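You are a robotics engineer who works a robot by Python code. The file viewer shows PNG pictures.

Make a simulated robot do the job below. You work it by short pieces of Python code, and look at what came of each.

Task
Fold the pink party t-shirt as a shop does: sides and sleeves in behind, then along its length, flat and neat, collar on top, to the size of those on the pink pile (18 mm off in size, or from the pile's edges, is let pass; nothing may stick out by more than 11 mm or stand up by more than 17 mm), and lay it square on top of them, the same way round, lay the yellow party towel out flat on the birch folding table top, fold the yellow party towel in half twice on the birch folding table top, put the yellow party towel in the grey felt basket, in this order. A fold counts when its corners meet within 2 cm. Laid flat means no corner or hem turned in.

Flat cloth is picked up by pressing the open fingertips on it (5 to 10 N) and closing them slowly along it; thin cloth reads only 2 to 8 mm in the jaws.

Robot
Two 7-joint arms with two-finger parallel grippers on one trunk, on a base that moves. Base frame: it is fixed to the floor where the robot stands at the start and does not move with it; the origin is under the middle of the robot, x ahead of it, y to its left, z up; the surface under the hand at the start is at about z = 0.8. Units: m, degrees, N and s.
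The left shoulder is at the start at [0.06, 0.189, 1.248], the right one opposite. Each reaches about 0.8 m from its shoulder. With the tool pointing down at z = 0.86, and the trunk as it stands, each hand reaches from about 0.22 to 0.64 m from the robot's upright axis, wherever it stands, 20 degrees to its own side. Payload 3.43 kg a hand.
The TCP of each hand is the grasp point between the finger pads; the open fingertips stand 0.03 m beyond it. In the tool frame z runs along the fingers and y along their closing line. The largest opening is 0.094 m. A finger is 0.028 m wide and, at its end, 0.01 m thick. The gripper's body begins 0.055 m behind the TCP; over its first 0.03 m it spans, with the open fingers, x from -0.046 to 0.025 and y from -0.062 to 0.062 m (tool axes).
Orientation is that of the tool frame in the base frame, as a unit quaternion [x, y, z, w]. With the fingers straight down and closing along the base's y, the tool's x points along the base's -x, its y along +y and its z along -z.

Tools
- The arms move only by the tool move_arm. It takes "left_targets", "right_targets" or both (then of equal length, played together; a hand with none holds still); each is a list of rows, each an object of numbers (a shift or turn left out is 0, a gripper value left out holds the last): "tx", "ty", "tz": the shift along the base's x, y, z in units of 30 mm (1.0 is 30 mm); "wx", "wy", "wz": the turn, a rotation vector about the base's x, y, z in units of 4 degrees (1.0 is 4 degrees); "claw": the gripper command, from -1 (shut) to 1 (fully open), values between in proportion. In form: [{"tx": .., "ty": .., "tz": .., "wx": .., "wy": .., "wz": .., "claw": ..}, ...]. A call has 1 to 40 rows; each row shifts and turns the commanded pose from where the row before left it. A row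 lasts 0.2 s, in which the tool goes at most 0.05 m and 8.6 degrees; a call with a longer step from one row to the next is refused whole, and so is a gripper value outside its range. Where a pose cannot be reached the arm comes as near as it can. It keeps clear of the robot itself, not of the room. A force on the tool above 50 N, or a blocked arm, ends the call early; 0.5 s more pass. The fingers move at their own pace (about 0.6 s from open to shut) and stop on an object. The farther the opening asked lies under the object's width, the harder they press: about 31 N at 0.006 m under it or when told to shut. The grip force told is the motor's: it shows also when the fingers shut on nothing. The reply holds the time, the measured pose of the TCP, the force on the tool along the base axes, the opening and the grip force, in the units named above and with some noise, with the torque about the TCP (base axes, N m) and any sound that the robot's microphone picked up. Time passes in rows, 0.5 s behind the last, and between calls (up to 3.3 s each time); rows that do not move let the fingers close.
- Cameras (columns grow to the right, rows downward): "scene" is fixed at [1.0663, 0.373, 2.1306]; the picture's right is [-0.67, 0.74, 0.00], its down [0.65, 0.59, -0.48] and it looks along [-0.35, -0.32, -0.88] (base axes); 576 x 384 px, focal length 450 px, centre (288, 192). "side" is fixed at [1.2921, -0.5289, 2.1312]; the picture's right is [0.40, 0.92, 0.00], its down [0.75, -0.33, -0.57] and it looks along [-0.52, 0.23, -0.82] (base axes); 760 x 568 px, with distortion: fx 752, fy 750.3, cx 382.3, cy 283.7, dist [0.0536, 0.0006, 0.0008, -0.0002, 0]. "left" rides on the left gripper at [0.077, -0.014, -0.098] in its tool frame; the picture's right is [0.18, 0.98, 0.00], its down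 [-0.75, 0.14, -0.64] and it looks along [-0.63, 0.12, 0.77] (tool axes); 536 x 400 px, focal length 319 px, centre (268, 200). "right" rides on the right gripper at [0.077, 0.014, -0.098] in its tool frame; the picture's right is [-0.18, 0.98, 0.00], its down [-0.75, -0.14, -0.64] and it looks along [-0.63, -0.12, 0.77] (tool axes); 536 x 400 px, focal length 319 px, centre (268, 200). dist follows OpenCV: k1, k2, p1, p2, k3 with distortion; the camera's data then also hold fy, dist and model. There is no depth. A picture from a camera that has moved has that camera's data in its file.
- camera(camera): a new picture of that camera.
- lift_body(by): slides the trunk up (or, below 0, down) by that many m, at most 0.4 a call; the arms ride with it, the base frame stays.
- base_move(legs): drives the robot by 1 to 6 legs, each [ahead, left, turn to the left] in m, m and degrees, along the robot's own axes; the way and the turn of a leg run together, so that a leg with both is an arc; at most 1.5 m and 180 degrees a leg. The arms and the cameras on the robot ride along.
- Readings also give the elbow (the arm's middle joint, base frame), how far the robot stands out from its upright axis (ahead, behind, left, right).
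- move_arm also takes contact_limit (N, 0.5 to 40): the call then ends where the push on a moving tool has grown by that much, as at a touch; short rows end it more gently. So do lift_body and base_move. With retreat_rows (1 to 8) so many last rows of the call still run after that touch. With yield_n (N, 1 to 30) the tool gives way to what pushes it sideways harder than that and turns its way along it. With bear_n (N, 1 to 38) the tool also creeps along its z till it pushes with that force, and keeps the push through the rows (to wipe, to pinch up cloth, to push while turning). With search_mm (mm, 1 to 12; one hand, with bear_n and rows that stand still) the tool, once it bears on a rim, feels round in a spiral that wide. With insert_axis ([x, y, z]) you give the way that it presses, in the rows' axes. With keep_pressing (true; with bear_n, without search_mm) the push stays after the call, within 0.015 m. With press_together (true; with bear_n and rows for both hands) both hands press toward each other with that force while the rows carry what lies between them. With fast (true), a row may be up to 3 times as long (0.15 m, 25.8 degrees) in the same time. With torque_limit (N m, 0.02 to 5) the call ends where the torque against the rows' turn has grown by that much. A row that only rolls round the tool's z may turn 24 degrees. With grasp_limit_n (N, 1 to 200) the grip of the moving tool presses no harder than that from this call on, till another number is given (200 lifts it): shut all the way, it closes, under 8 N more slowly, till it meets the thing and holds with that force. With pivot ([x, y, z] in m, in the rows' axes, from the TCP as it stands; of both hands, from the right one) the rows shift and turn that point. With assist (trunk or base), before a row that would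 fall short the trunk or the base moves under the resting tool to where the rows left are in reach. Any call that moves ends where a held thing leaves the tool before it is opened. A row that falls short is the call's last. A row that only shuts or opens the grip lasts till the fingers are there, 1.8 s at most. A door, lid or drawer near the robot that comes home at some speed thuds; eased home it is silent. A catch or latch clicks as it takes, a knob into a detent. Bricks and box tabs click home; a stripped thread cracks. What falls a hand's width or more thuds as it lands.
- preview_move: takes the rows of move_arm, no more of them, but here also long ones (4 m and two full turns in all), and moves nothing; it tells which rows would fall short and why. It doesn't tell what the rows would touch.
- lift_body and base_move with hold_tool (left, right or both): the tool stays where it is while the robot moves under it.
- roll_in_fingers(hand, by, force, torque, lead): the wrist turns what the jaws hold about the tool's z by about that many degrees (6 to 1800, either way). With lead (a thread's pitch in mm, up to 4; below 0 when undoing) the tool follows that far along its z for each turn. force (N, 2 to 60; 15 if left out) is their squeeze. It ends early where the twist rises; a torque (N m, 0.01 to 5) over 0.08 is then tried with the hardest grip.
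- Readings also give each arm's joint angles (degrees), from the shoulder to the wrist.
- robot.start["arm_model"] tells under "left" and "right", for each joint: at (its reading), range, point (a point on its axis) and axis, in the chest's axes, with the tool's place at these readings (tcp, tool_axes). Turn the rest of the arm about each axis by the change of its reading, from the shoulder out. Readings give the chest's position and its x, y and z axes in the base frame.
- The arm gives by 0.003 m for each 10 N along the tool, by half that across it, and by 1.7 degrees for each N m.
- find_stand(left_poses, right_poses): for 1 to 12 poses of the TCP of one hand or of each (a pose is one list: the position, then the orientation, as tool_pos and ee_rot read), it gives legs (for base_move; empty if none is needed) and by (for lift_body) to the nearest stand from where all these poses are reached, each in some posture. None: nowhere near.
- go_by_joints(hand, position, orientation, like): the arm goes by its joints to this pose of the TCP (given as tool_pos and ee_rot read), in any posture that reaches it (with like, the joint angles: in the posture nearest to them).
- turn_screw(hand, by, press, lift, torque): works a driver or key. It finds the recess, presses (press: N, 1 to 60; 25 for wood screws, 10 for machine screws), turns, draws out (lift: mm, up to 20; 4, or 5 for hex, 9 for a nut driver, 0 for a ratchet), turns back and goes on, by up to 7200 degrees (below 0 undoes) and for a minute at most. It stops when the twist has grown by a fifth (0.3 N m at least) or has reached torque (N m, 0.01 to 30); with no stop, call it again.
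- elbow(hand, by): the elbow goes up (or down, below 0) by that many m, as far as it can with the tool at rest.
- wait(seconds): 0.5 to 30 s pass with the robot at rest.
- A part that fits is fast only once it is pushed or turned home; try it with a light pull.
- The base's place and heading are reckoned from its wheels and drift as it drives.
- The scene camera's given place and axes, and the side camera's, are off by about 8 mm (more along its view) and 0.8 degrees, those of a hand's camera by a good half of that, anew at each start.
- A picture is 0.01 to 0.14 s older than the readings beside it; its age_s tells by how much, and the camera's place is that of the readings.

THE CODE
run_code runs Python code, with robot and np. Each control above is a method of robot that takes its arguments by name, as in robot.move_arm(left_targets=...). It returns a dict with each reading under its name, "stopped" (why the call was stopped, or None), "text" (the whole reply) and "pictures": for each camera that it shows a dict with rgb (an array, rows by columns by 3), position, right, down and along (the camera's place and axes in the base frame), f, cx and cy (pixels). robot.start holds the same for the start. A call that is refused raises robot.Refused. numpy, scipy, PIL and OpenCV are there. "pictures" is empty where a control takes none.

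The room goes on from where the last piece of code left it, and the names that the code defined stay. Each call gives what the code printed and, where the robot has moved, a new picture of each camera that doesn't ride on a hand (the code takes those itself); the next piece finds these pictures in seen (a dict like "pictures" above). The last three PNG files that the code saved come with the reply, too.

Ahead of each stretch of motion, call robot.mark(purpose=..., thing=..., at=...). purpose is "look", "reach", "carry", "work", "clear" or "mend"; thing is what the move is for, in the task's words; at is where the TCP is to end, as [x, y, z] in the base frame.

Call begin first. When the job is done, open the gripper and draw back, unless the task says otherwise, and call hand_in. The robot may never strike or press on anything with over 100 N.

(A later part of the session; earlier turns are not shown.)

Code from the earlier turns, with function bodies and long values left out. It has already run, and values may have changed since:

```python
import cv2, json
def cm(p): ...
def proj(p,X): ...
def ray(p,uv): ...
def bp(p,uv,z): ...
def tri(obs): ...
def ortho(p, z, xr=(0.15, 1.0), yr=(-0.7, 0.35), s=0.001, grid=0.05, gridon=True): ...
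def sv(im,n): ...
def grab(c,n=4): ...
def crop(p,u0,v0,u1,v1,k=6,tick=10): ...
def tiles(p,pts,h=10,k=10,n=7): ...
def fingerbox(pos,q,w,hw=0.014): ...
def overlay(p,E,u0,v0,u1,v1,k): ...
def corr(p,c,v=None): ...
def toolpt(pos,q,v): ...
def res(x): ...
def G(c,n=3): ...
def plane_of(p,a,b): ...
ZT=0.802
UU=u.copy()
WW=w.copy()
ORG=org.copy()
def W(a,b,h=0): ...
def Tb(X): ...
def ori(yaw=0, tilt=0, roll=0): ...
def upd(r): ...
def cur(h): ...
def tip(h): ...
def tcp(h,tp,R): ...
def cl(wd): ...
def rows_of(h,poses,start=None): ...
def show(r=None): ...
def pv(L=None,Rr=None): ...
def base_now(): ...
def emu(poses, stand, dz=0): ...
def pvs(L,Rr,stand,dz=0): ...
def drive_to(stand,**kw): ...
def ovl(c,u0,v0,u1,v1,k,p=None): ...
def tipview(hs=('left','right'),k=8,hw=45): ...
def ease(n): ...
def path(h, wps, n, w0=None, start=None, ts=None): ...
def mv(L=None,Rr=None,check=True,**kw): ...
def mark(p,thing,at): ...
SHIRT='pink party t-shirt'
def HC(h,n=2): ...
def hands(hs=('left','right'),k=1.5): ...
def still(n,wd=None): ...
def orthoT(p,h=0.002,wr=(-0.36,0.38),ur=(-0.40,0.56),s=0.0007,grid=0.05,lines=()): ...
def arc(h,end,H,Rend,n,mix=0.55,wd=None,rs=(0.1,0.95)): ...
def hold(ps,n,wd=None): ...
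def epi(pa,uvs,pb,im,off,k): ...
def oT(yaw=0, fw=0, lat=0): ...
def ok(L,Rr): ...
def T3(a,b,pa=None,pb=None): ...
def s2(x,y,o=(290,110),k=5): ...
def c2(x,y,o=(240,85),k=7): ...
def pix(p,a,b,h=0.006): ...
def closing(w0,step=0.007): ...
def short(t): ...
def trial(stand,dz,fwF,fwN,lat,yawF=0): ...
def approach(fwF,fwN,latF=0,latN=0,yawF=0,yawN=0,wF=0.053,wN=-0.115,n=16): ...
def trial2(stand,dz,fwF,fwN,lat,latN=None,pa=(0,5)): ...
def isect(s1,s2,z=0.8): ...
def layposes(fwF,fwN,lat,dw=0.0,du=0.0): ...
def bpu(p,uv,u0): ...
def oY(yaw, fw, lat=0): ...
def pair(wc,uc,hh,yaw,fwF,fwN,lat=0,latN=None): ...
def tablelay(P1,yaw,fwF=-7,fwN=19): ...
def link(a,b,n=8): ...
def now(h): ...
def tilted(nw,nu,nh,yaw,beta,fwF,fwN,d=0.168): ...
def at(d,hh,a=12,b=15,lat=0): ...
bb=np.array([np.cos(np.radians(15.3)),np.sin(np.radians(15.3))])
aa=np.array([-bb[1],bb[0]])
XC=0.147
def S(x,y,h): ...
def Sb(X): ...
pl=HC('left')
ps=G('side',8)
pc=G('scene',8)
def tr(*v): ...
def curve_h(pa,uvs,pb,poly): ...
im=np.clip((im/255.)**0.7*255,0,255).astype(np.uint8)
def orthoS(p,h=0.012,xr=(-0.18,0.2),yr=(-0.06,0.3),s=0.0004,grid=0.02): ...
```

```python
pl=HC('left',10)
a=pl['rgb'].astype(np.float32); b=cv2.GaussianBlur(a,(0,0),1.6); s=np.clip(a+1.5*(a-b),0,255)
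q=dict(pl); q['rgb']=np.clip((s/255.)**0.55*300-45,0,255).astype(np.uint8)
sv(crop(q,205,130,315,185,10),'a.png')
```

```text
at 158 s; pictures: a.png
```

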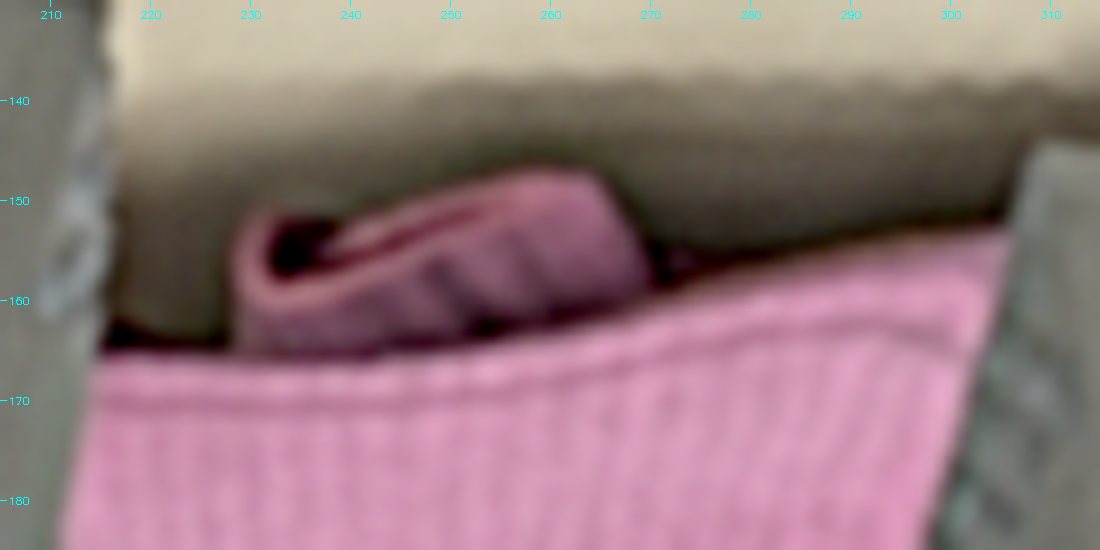

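```python
def nrows(h,wps,start=None,w0=None,nmin=3,lin=0.040,ang=7.6):
    for n in range(nmin,41):
        P=path(h,wps,n,w0=w0,start=start)
        p0,R0_=(tip(h),cur(h)[1]) if start is None else start[:2]
        ps_=[p0]+[a[0] for a in P]; Rs=[R0_]+[a[1] for a in P]
        tc=[p-0.03*R.apply([0,0,1]) for p,R in zip(ps_,Rs)]
        if max(np.linalg.norm(a-b) for a,b in zip(tc[1:],tc[:-1]))<lin and max(np.degrees((a*b.inv()).magnitude()) for a,b in zip(Rs[1:],Rs[:-1]))<ang: return n
    return 40
def both(lw,rw,ls=None,rs=None,lw0=None,rw0=None,**k):
    n=max(nrows('left',lw,ls,lw0,**k),nrows('right',rw,rs,rw0,**k))
    return path('left',lw,n,w0=lw0,start=ls),path('right',rw,n,w0=rw0,start=rs)
r0=Sb(tip('right'))
R1=[(tip('right'),cur('right')[1],0.028)]*2
lw=[(S(0.0,0.275,0.05),oY(-66,28,0),0.04),(S(0.085,0.255,0.04),oY(-55,25,-8),0.036)]
rw=[(S(r0[0],r0[1]-0.008,0.055),oY(15,14,10),0.03),(S(-0.08,0.11,0.08),oY(17,12,3),0.034)]
L,Rr=both(lw,rw,rs=R1[-1],rw0=0.028)
L=path('left',lw,len(L)+2); Rr=R1+Rr
lw2=[(S(0.08,0.222,0.04),oY(3,2,0),0.034),(S(0.08,0.217,0.022),oY(5,2,0),0.034)]
rw2=[(S(-0.074,0.205,0.045),oY(22,12,0),0.034),(S(-0.074,0.216,0.018),oY(22,12,0),0.034)]
L2,R2=both(lw2,rw2,L[-1],Rr[-1],0.036,0.034)
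print(len(L),len(L2),ok(L+L2,Rr+R2))
lw3=[(S(0.08,0.16,0.15),oY(15,4,-5),None),(S(0.08,0.02,0.215),oY(15,6,0),None)]
rw3=[(S(-0.074,0.16,0.145),oY(15,14,-5),None),(S(-0.074,0.02,0.21),oY(15,16,0),None)]
L3,R3=both(lw3,rw3,L2[-1],R2[-1]); print(len(L3),ok(L+L2+L3,Rr+R2+R3))
```

```text
9 14 (True, 'every row is in reach')
10 (True, 'every row is in reach')
at 158 s; pictures: scene, side
```

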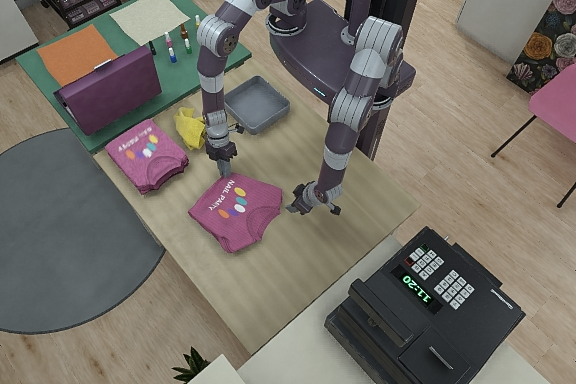

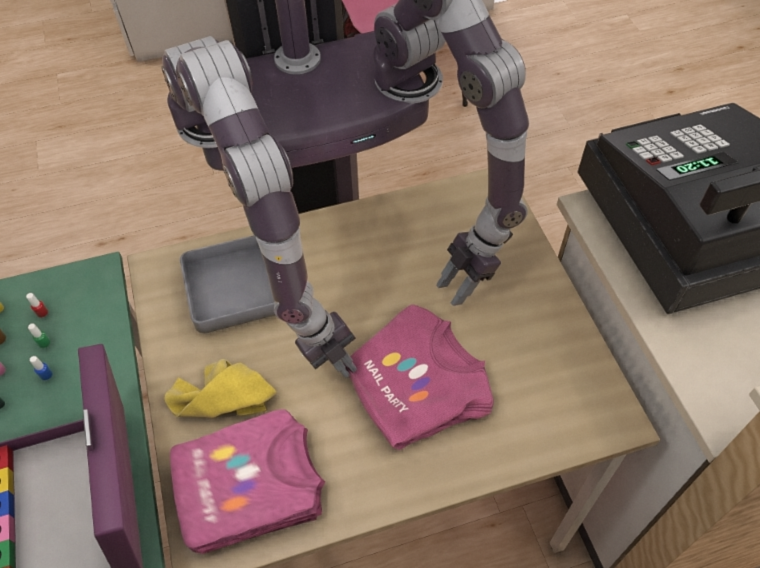

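```python
mark('mend',SHIRT,L[-1][0]); r=mv(L,Rr)
pl=HC('left',4); pr=HC('right',2)
im=cv2.resize(pl['rgb'],None,fx=2,fy=2,interpolation=cv2.INTER_CUBIC); sv(np.clip((im/255.)**0.7*255,0,255).astype(np.uint8),'a.png')
sv(cv2.resize(pr['rgb'],None,fx=2,fy=2,interpolation=cv2.INTER_CUBIC),'b.png')
ps=G('side',4);pc=G('scene',4); sv(orthoS(ps),'c.png')
```

```text
left tip [0.1559 0.3074 0.0397] F [-0.6, 0.1, 1.0] w 0.0349 gf 0.1 J [18.8, 64.3, 41.2, 41.7, 41.7, 41.4, -107.8]
right tip [0.0362 0.1242 0.0794] F [0.7, -0.1, 0.1] w 0.035 gf 0.0 J [-35.6, 47.2, 33.9, 85.9, -55.8, 1.1, 74.4]
t 161.2 base [0.1778, -0.2192, -6.9] chest [0.1811, -0.2173, 1.2693]
at 161 s; pictures: scene, side, a.png, b.png, c.png
```

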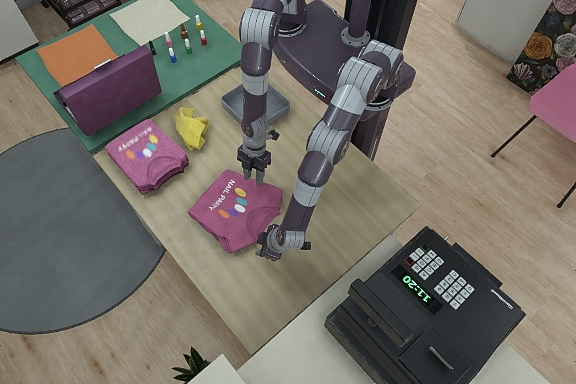

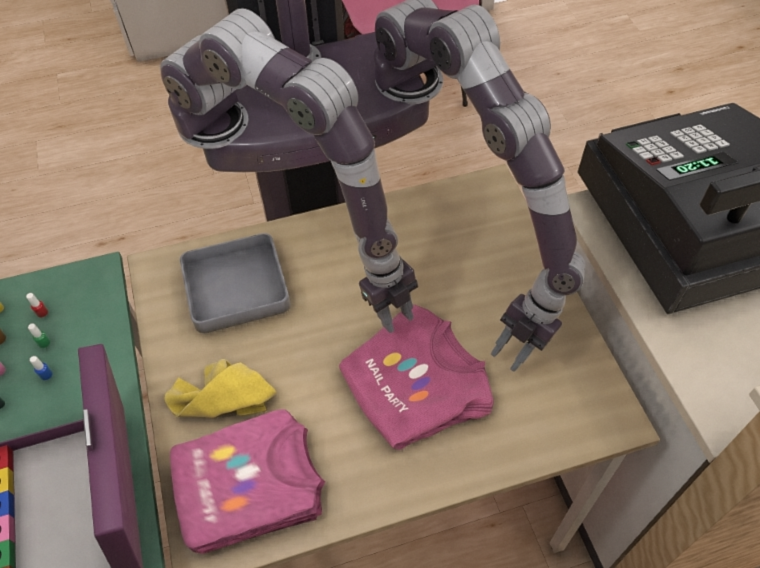

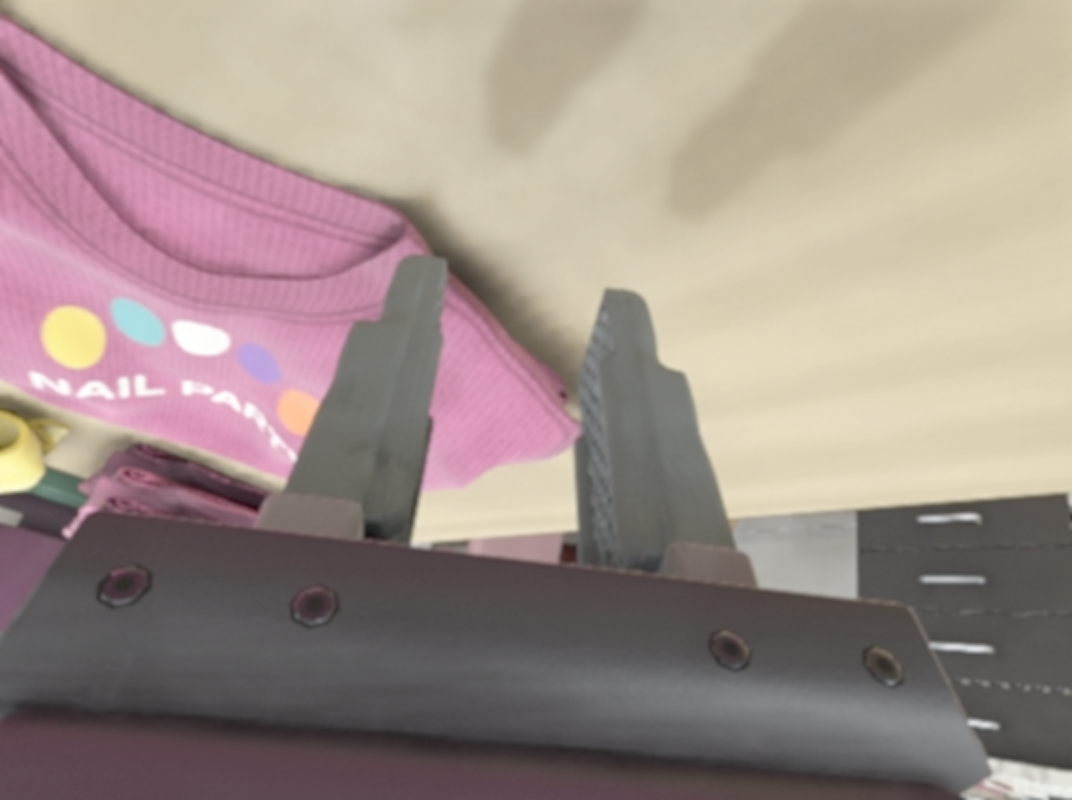

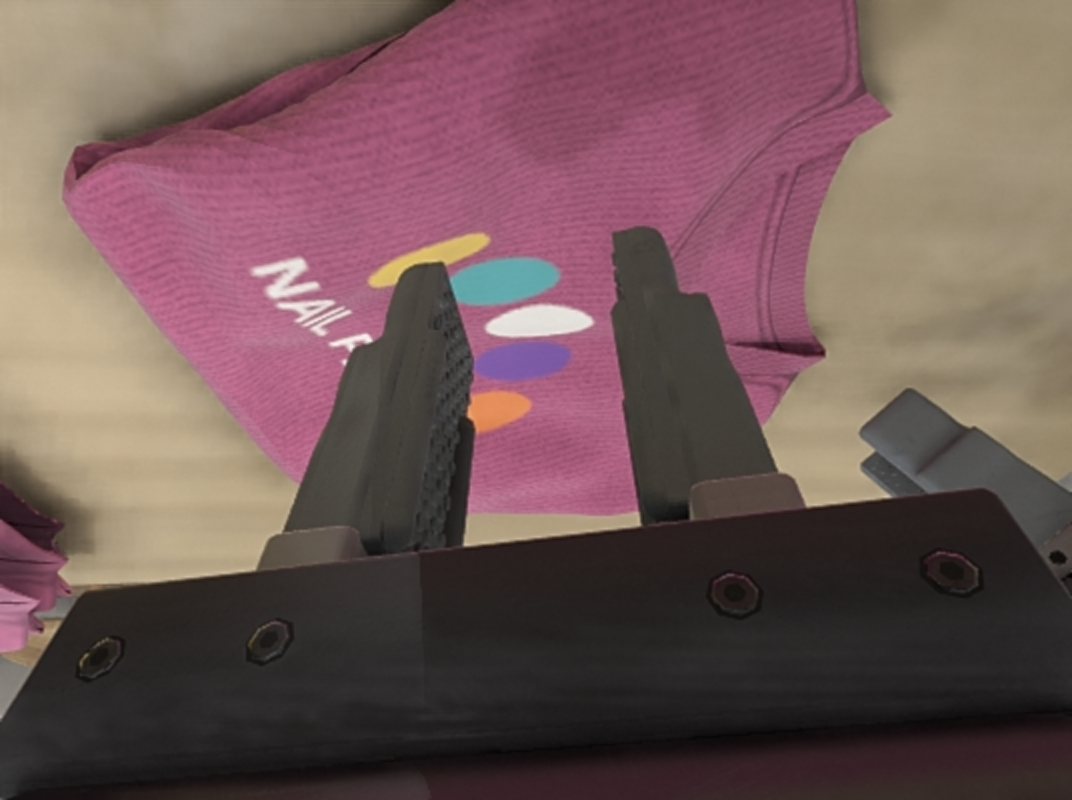

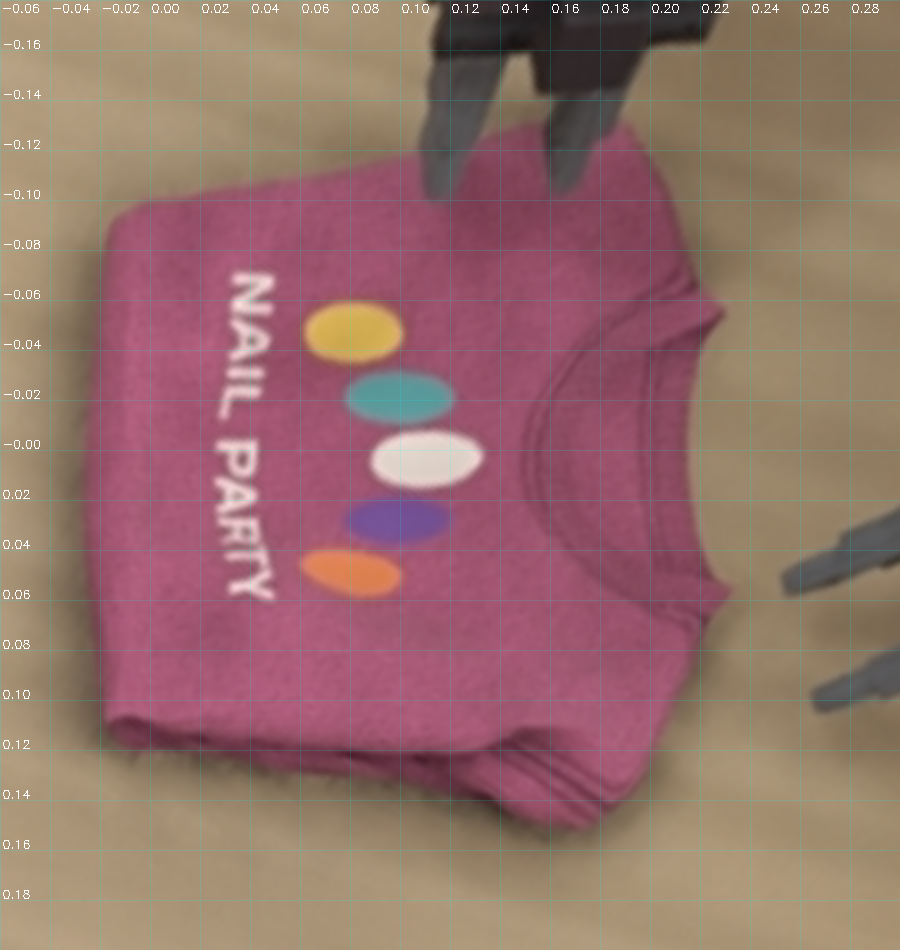

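```python
L2,R2=both(lw2,rw2)
mark('mend',SHIRT,L2[-1][0]); r=mv(L2,R2)
pl=HC('left',3); pr=HC('right',2)
sv(np.vstack([crop(pl,150,60,400,230,4),crop(pr,150,60,400,230,4)]),'a.png')
sv(tipview(),'b.png'); print(Sb(tip('left')),Sb(tip('right')))
```

```text
left tip [0.1622 0.2694 0.0223] F [0.2, 0.1, 0.3] w 0.0349 gf 0.0 J [1.4, 70.1, 23.2, 57.4, -0.6, 27.4, 4.1]
right tip [0.0131 0.2261 0.0186] F [0.3, -0.3, -0.1] w 0.035 gf 0.2 J [-49.7, 75.2, 6.2, 81.0, -39.2, 8.9, 65.9]
t 165.1 base [0.1778, -0.2192, -6.9] chest [0.1812, -0.2173, 1.2693]
[0.08058783 0.21707423 0.02231355] [-0.07467184  0.21465304  0.01863375]
at 165 s; pictures: scene, side, a.png, b.png
```

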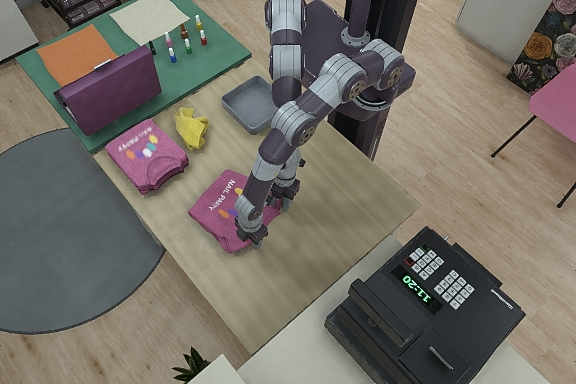

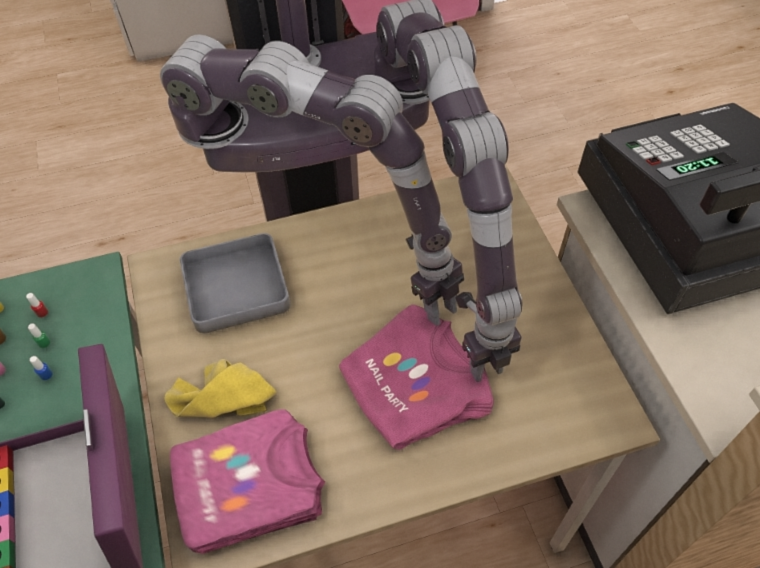

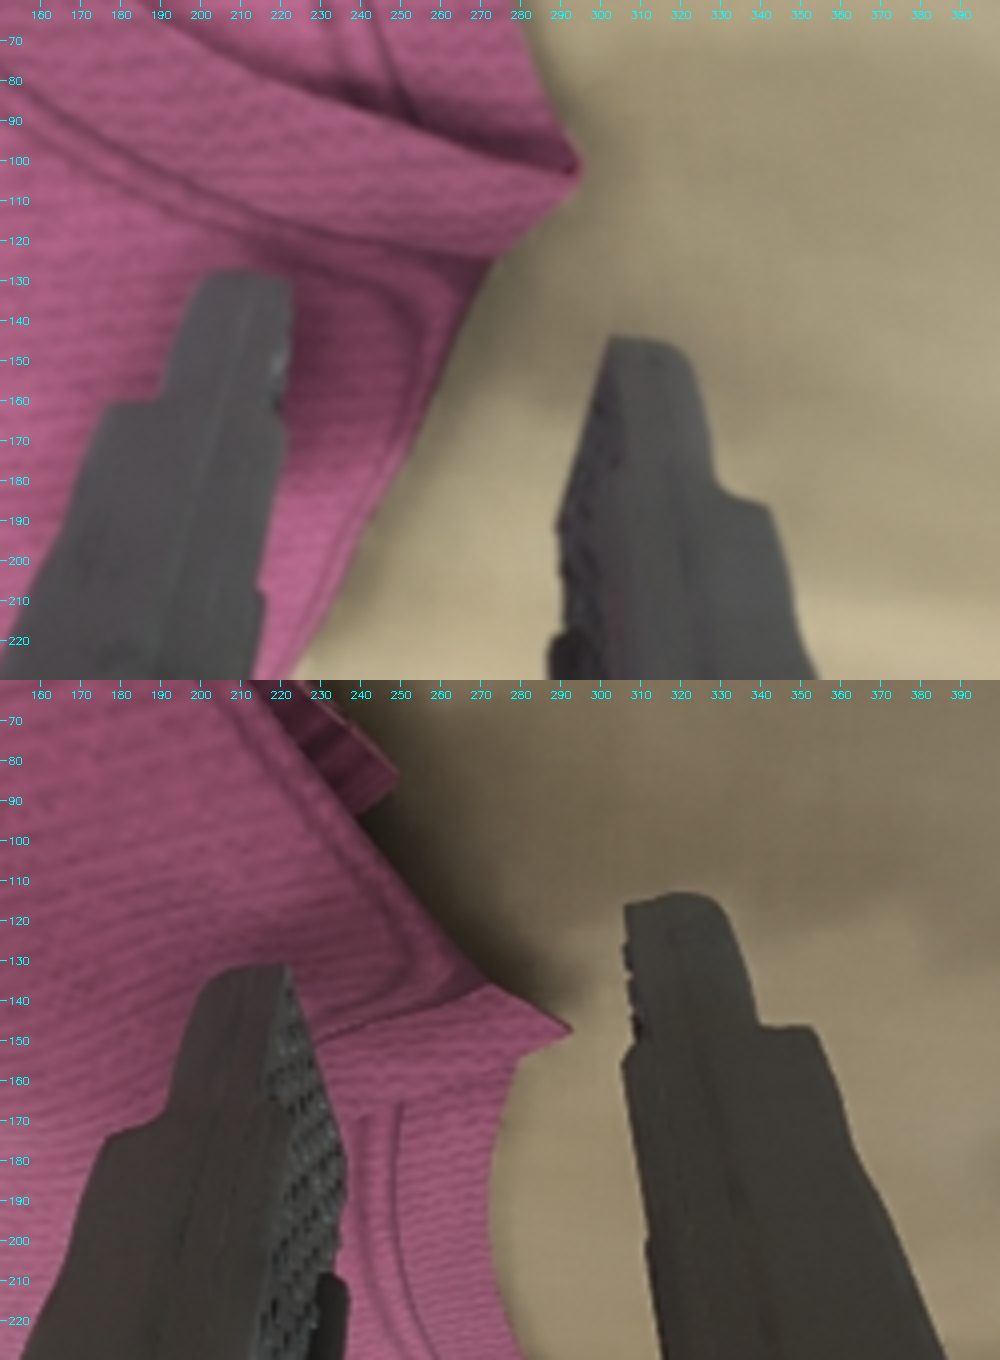

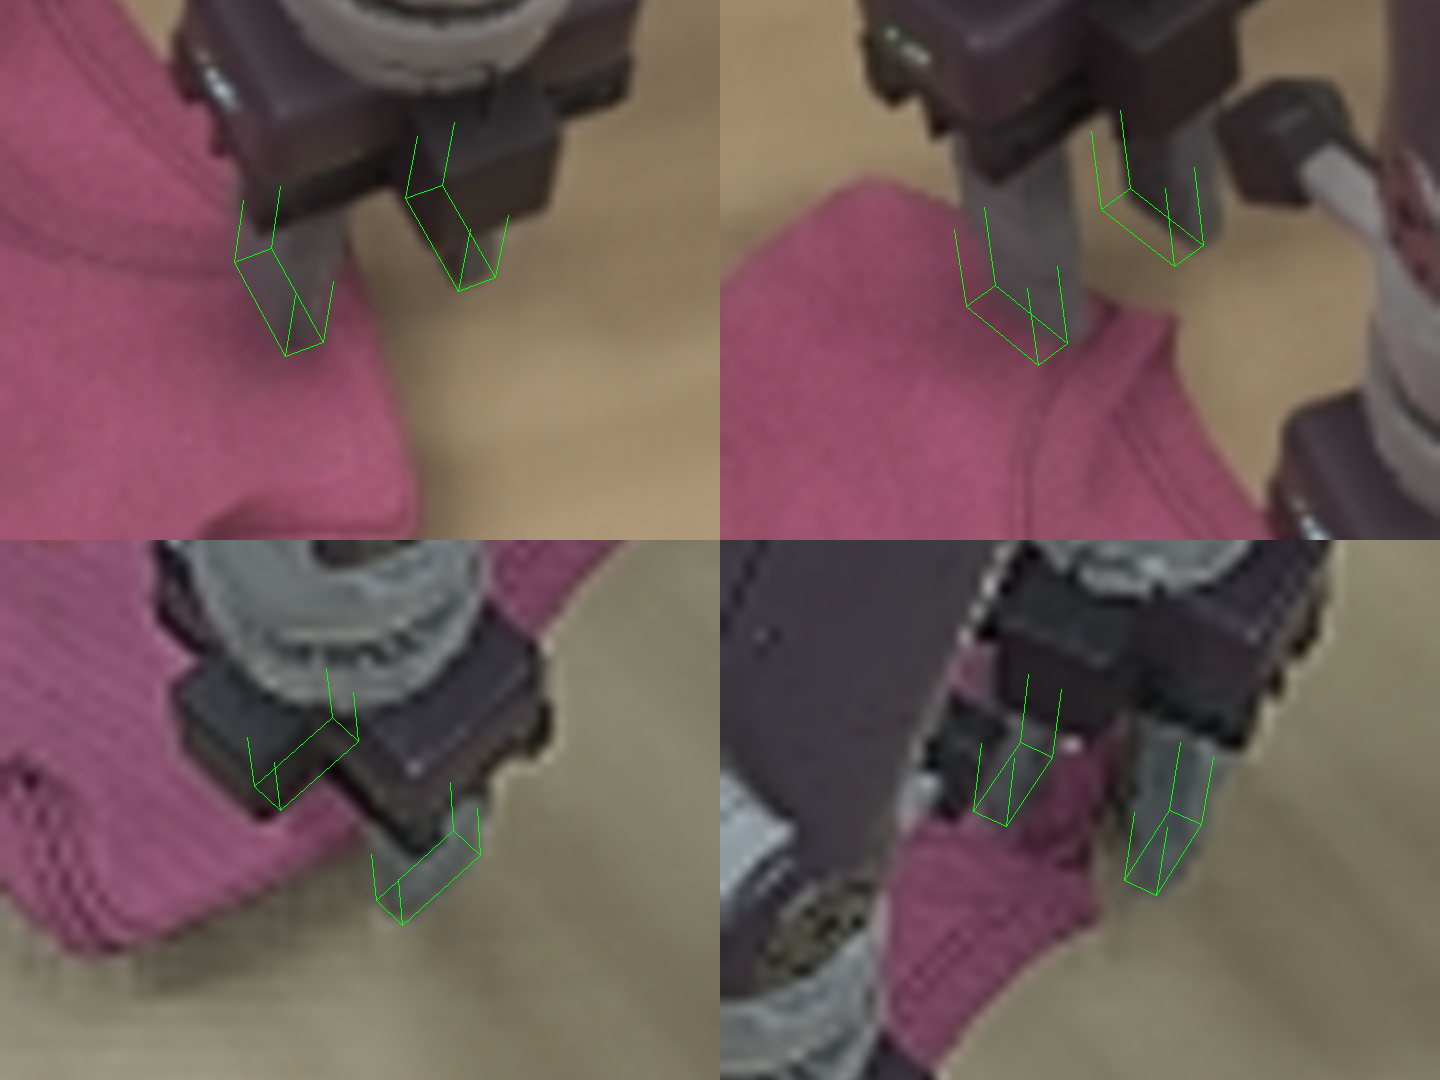

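```python
L,Rr=both([(S(0.08,0.2165,0.009),oY(5,2,0),None)],[(S(-0.071,0.2145,0.005),oY(22,12,0),None)])
mark('mend',SHIRT,L[-1][0]); r=mv(L,Rr)
rows=still(5)+closing(0.035,0.006)+still(1)
r=upd(robot.move_arm(left_targets=rows,right_targets=rows,bear_n=6)); show(r); print(r['stopped'])
pl=HC('left',3); pr=HC('right',2)
sv(np.vstack([crop(pl,150,60,400,230,4),crop(pr,150,60,400,230,4)]),'a.png')
print(Sb(tip('left')),Sb(tip('right')))
```

```text
left tip [0.1608 0.2681 0.0092] F [0.3, 0.1, 0.6] w 0.0349 gf 0.0 J [1.3, 71.9, 23.5, 56.4, -0.6, 25.8, 4.8]
right tip [0.0156 0.2273 0.0048] F [0.8, -0.1, 0.4] w 0.035 gf 0.0 J [-49.6, 77.8, 6.3, 78.3, -39.7, 8.7, 66.3]
t 166.2 base [0.1778, -0.2192, -6.9] chest [0.1812, -0.2173, 1.2693]
left tip [0.1616 0.268  0.005 ] F [-0.2, -0.2, 5.2] w 0.0022 gf 31.4 J [1.4, 73.1, 23.1, 55.3, 0.0, 25.9, 4.1]
right tip [ 1.760e-02  2.273e-01 -1.000e-04] F [-0.1, -1.3, 8.3] w 0.0018 gf 31.5 J [-49.4, 79.6, 4.9, 77.3, -37.4, 9.5, 63.9]
t 168.9 base [0.1778, -0.2192, -6.9] chest [0.1799, -0.2176, 1.2693]
None
[0.07960426 0.21582998 0.00502926] [-7.00431026e-02  2.14625445e-01 -5.65956936e-05]
at 169 s; pictures: scene, side, a.png
```

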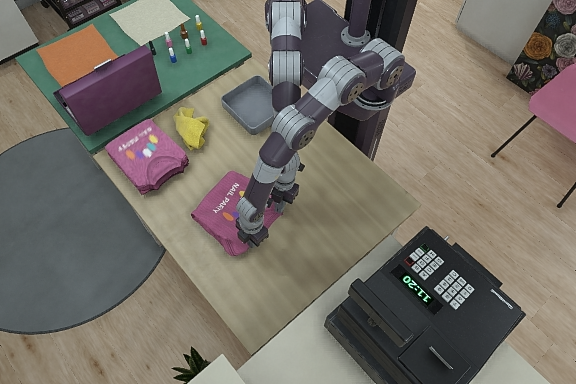

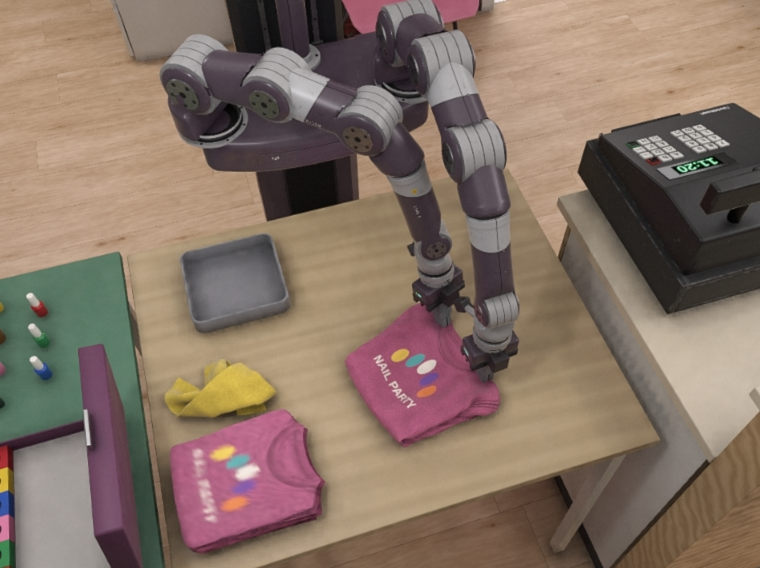

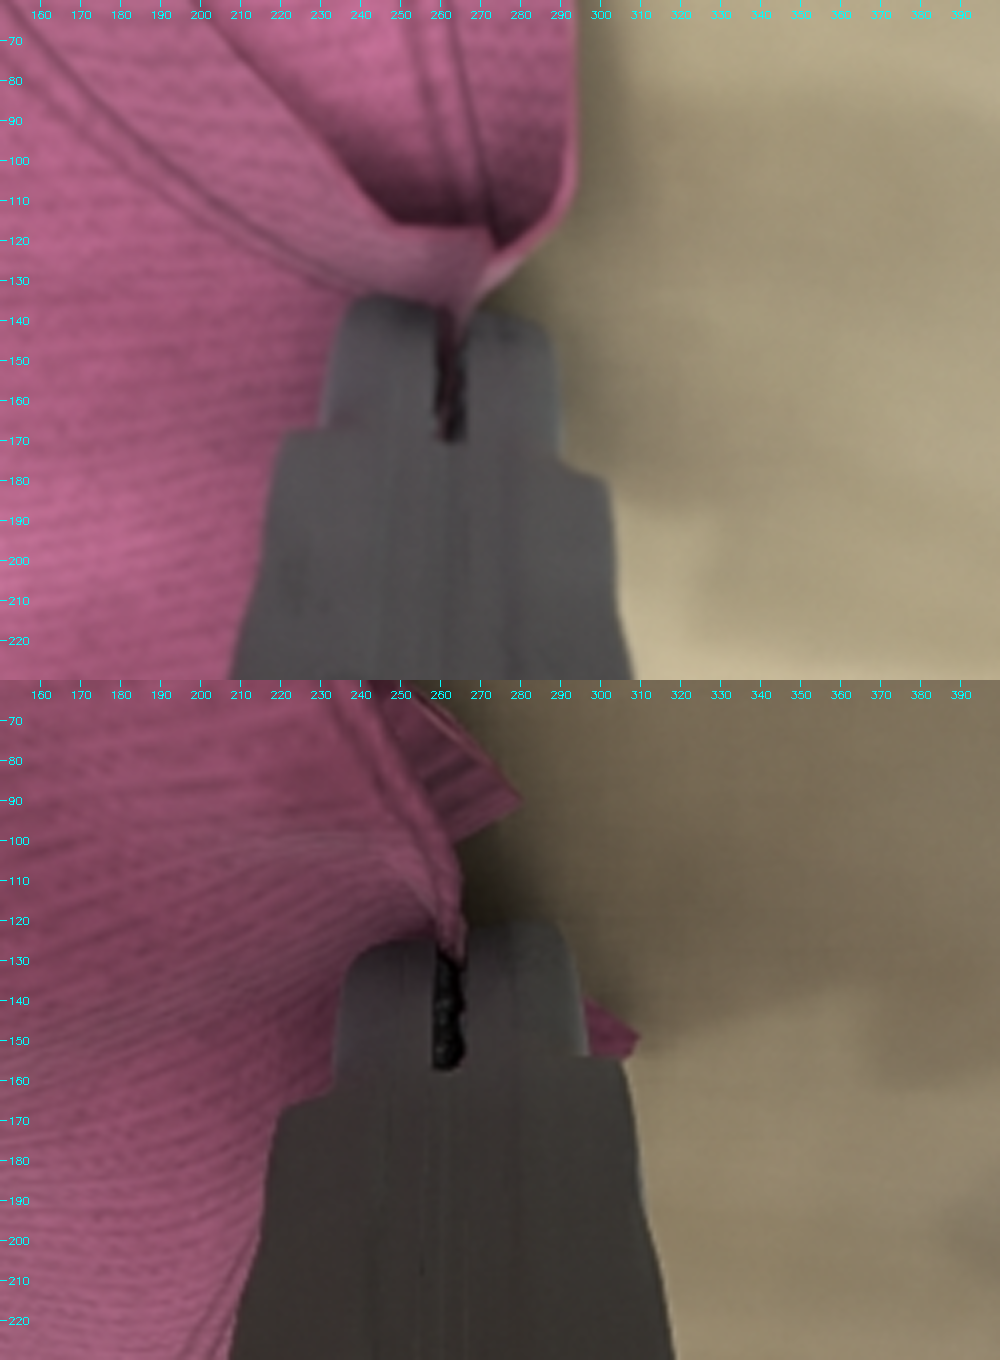

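```python
def hinge(deg,r=0.21,y0=0.0,xl=0.08,xr=-0.07,lat=0,fl=4,fr=14,yl=10,yr=20):
    y=y0+r*np.cos(np.radians(deg)); h=0.008+r*np.sin(np.radians(deg))
    return (S(xl,y,h+0.003),oY(yl,fl,lat),None),(S(xr,y,h-0.002),oY(yr,fr,lat),None)
wp=[hinge(d,lat=la) for d,la in ((15,-3),(35,-6),(60,-4),(82,0))]
L,Rr=both([a[0] for a in wp],[a[1] for a in wp],lin=0.03)
mark('mend',SHIRT,L[-1][0]); r=mv(L,Rr)
ps=G('side',4);pc=G('scene',6)
sv(crop(pc,170,130,310,270,7),'a.png'); sv(crop(ps,320,260,520,460,5),'b.png')
pl=HC('left',3); pr=HC('right',2)
sv(np.vstack([cv2.resize(pl['rgb'],None,fx=1.6,fy=1.6,interpolation=cv2.INTER_CUBIC),cv2.resize(pr['rgb'],None,fx=1.6,fy=1.6,interpolation=cv2.INTER_CUBIC)]),'c.png')
```

```text
left tip [0.2113 0.0877 0.2169] F [-0.4, 0.2, 0.5] w 0.0021 gf 30.5 J [-18.6, 57.4, 12.0, 55.0, -2.5, 52.4, 30.1]
right tip [0.0674 0.0477 0.2125] F [0.9, -0.5, -0.2] w 0.0018 gf 31.6 J [-24.5, 42.6, -3.6, 122.3, -9.6, 4.2, 14.0]
t 173.0 base [0.1778, -0.2192, -6.9] chest [0.1812, -0.2184, 1.2694]
at 173 s; pictures: scene, side, a.png, b.png, c.png
```

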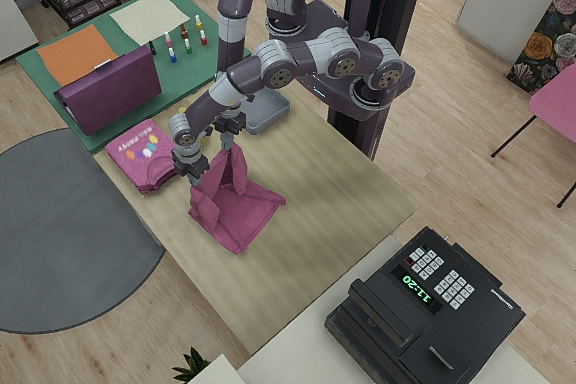

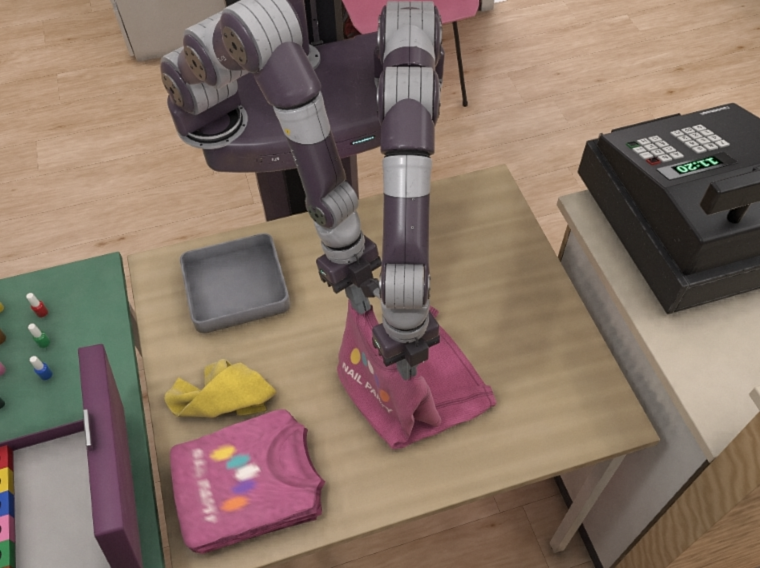

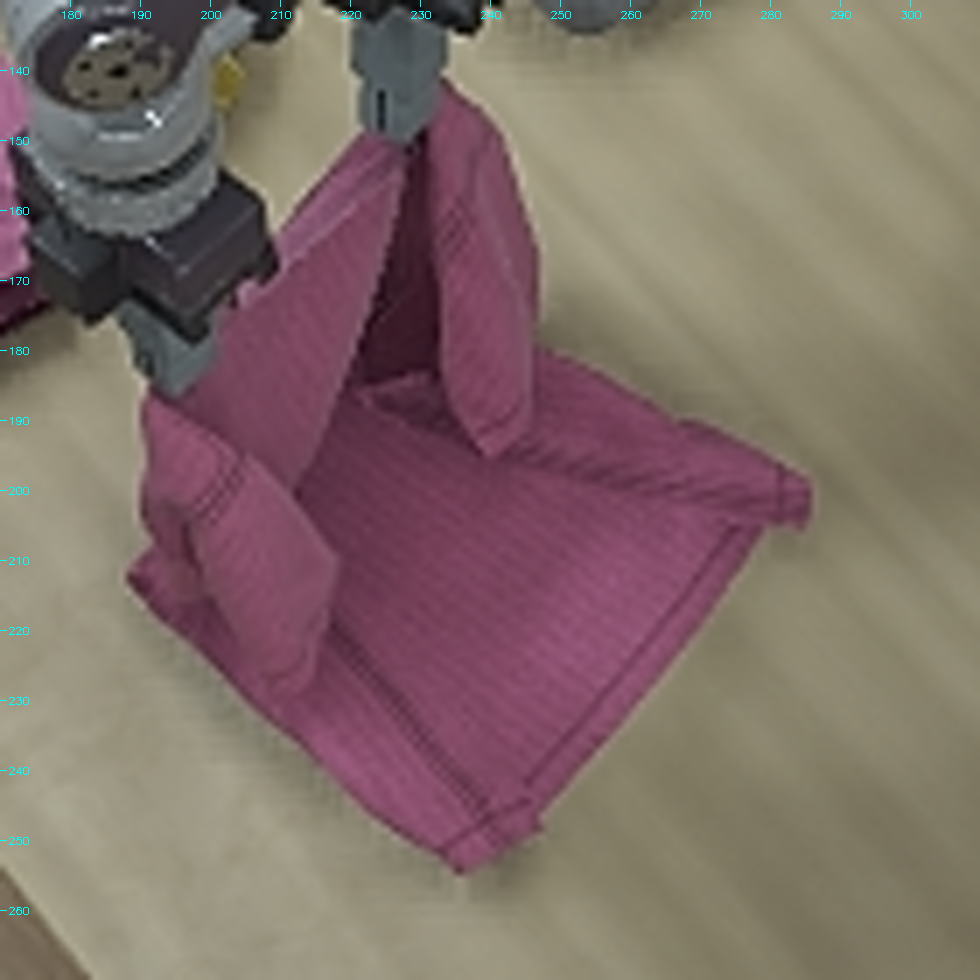

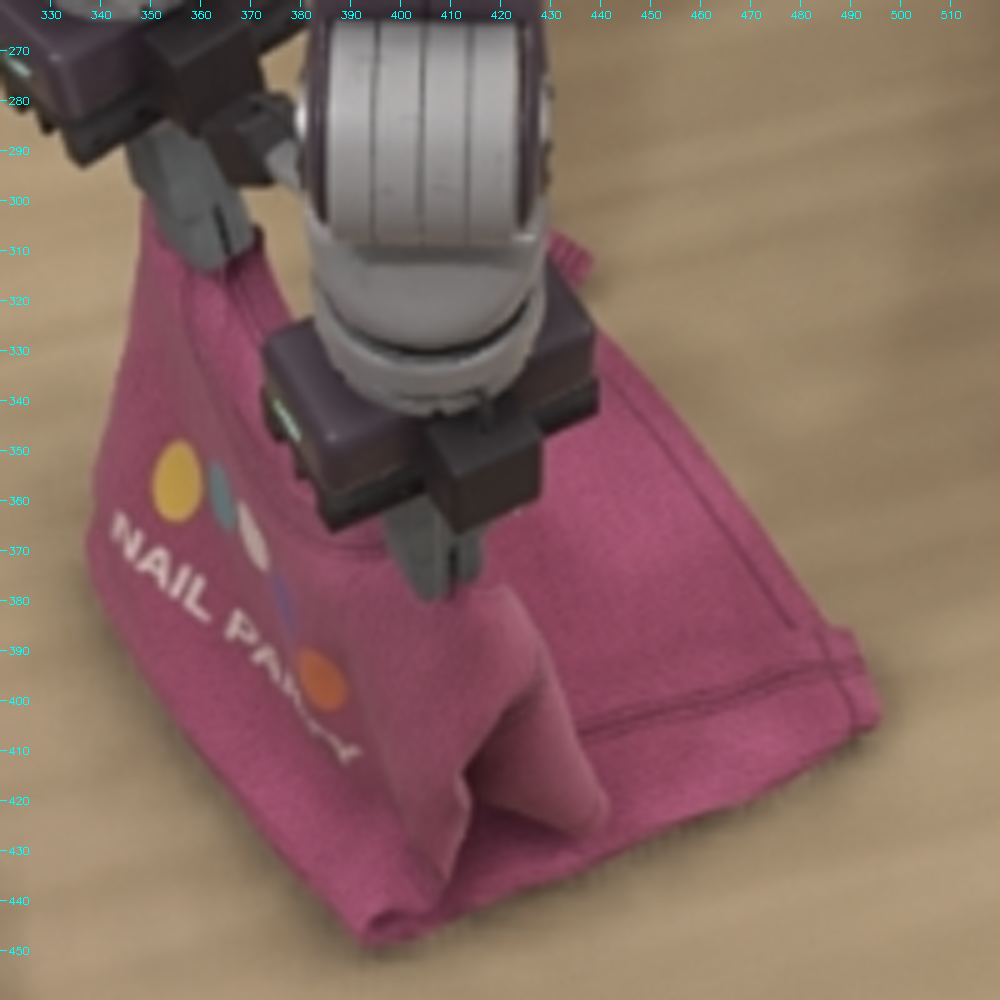

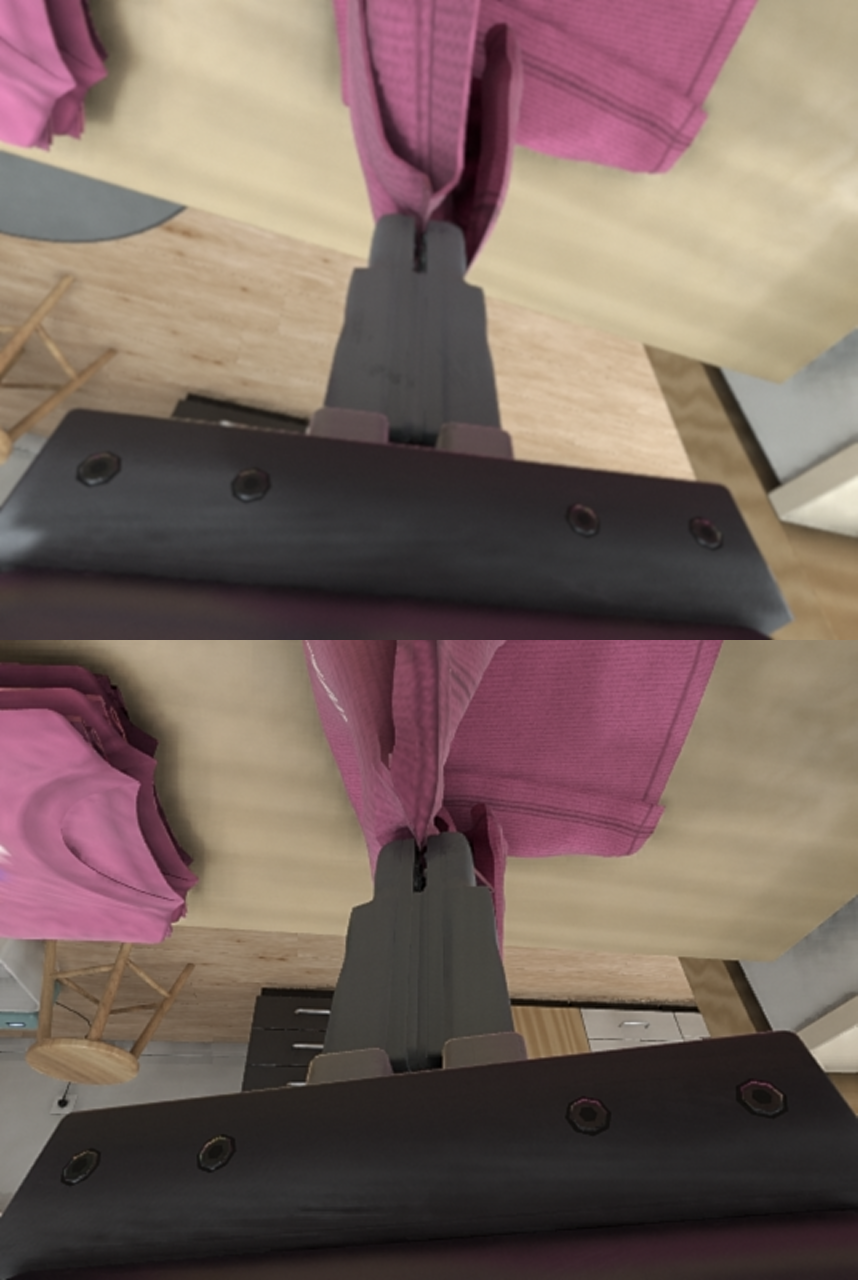

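```python
print(Sb(tip('left')),Sb(tip('right')))
ps=G('side',6);pc=G('scene',8)
sv(orthoS(pc,0.005,xr=(-0.16,0.17),yr=(-0.06,0.28)),'a.png'); sv(orthoS(ps,0.005,xr=(-0.16,0.17),yr=(-0.06,0.28)),'b.png')
pl=HC('left',3); pr=HC('right',2)
sv(np.hstack([orthoS(pl,0.005,xr=(-0.16,0.17),yr=(-0.02,0.26)),orthoS(pr,0.005,xr=(-0.16,0.17),yr=(-0.02,0.26))]),'c.png')
```

```text
[0.079912   0.02886813 0.21686199] [-0.06937658  0.02826198  0.2124597 ]
at 173 s; pictures: a.png, b.png, c.png
```

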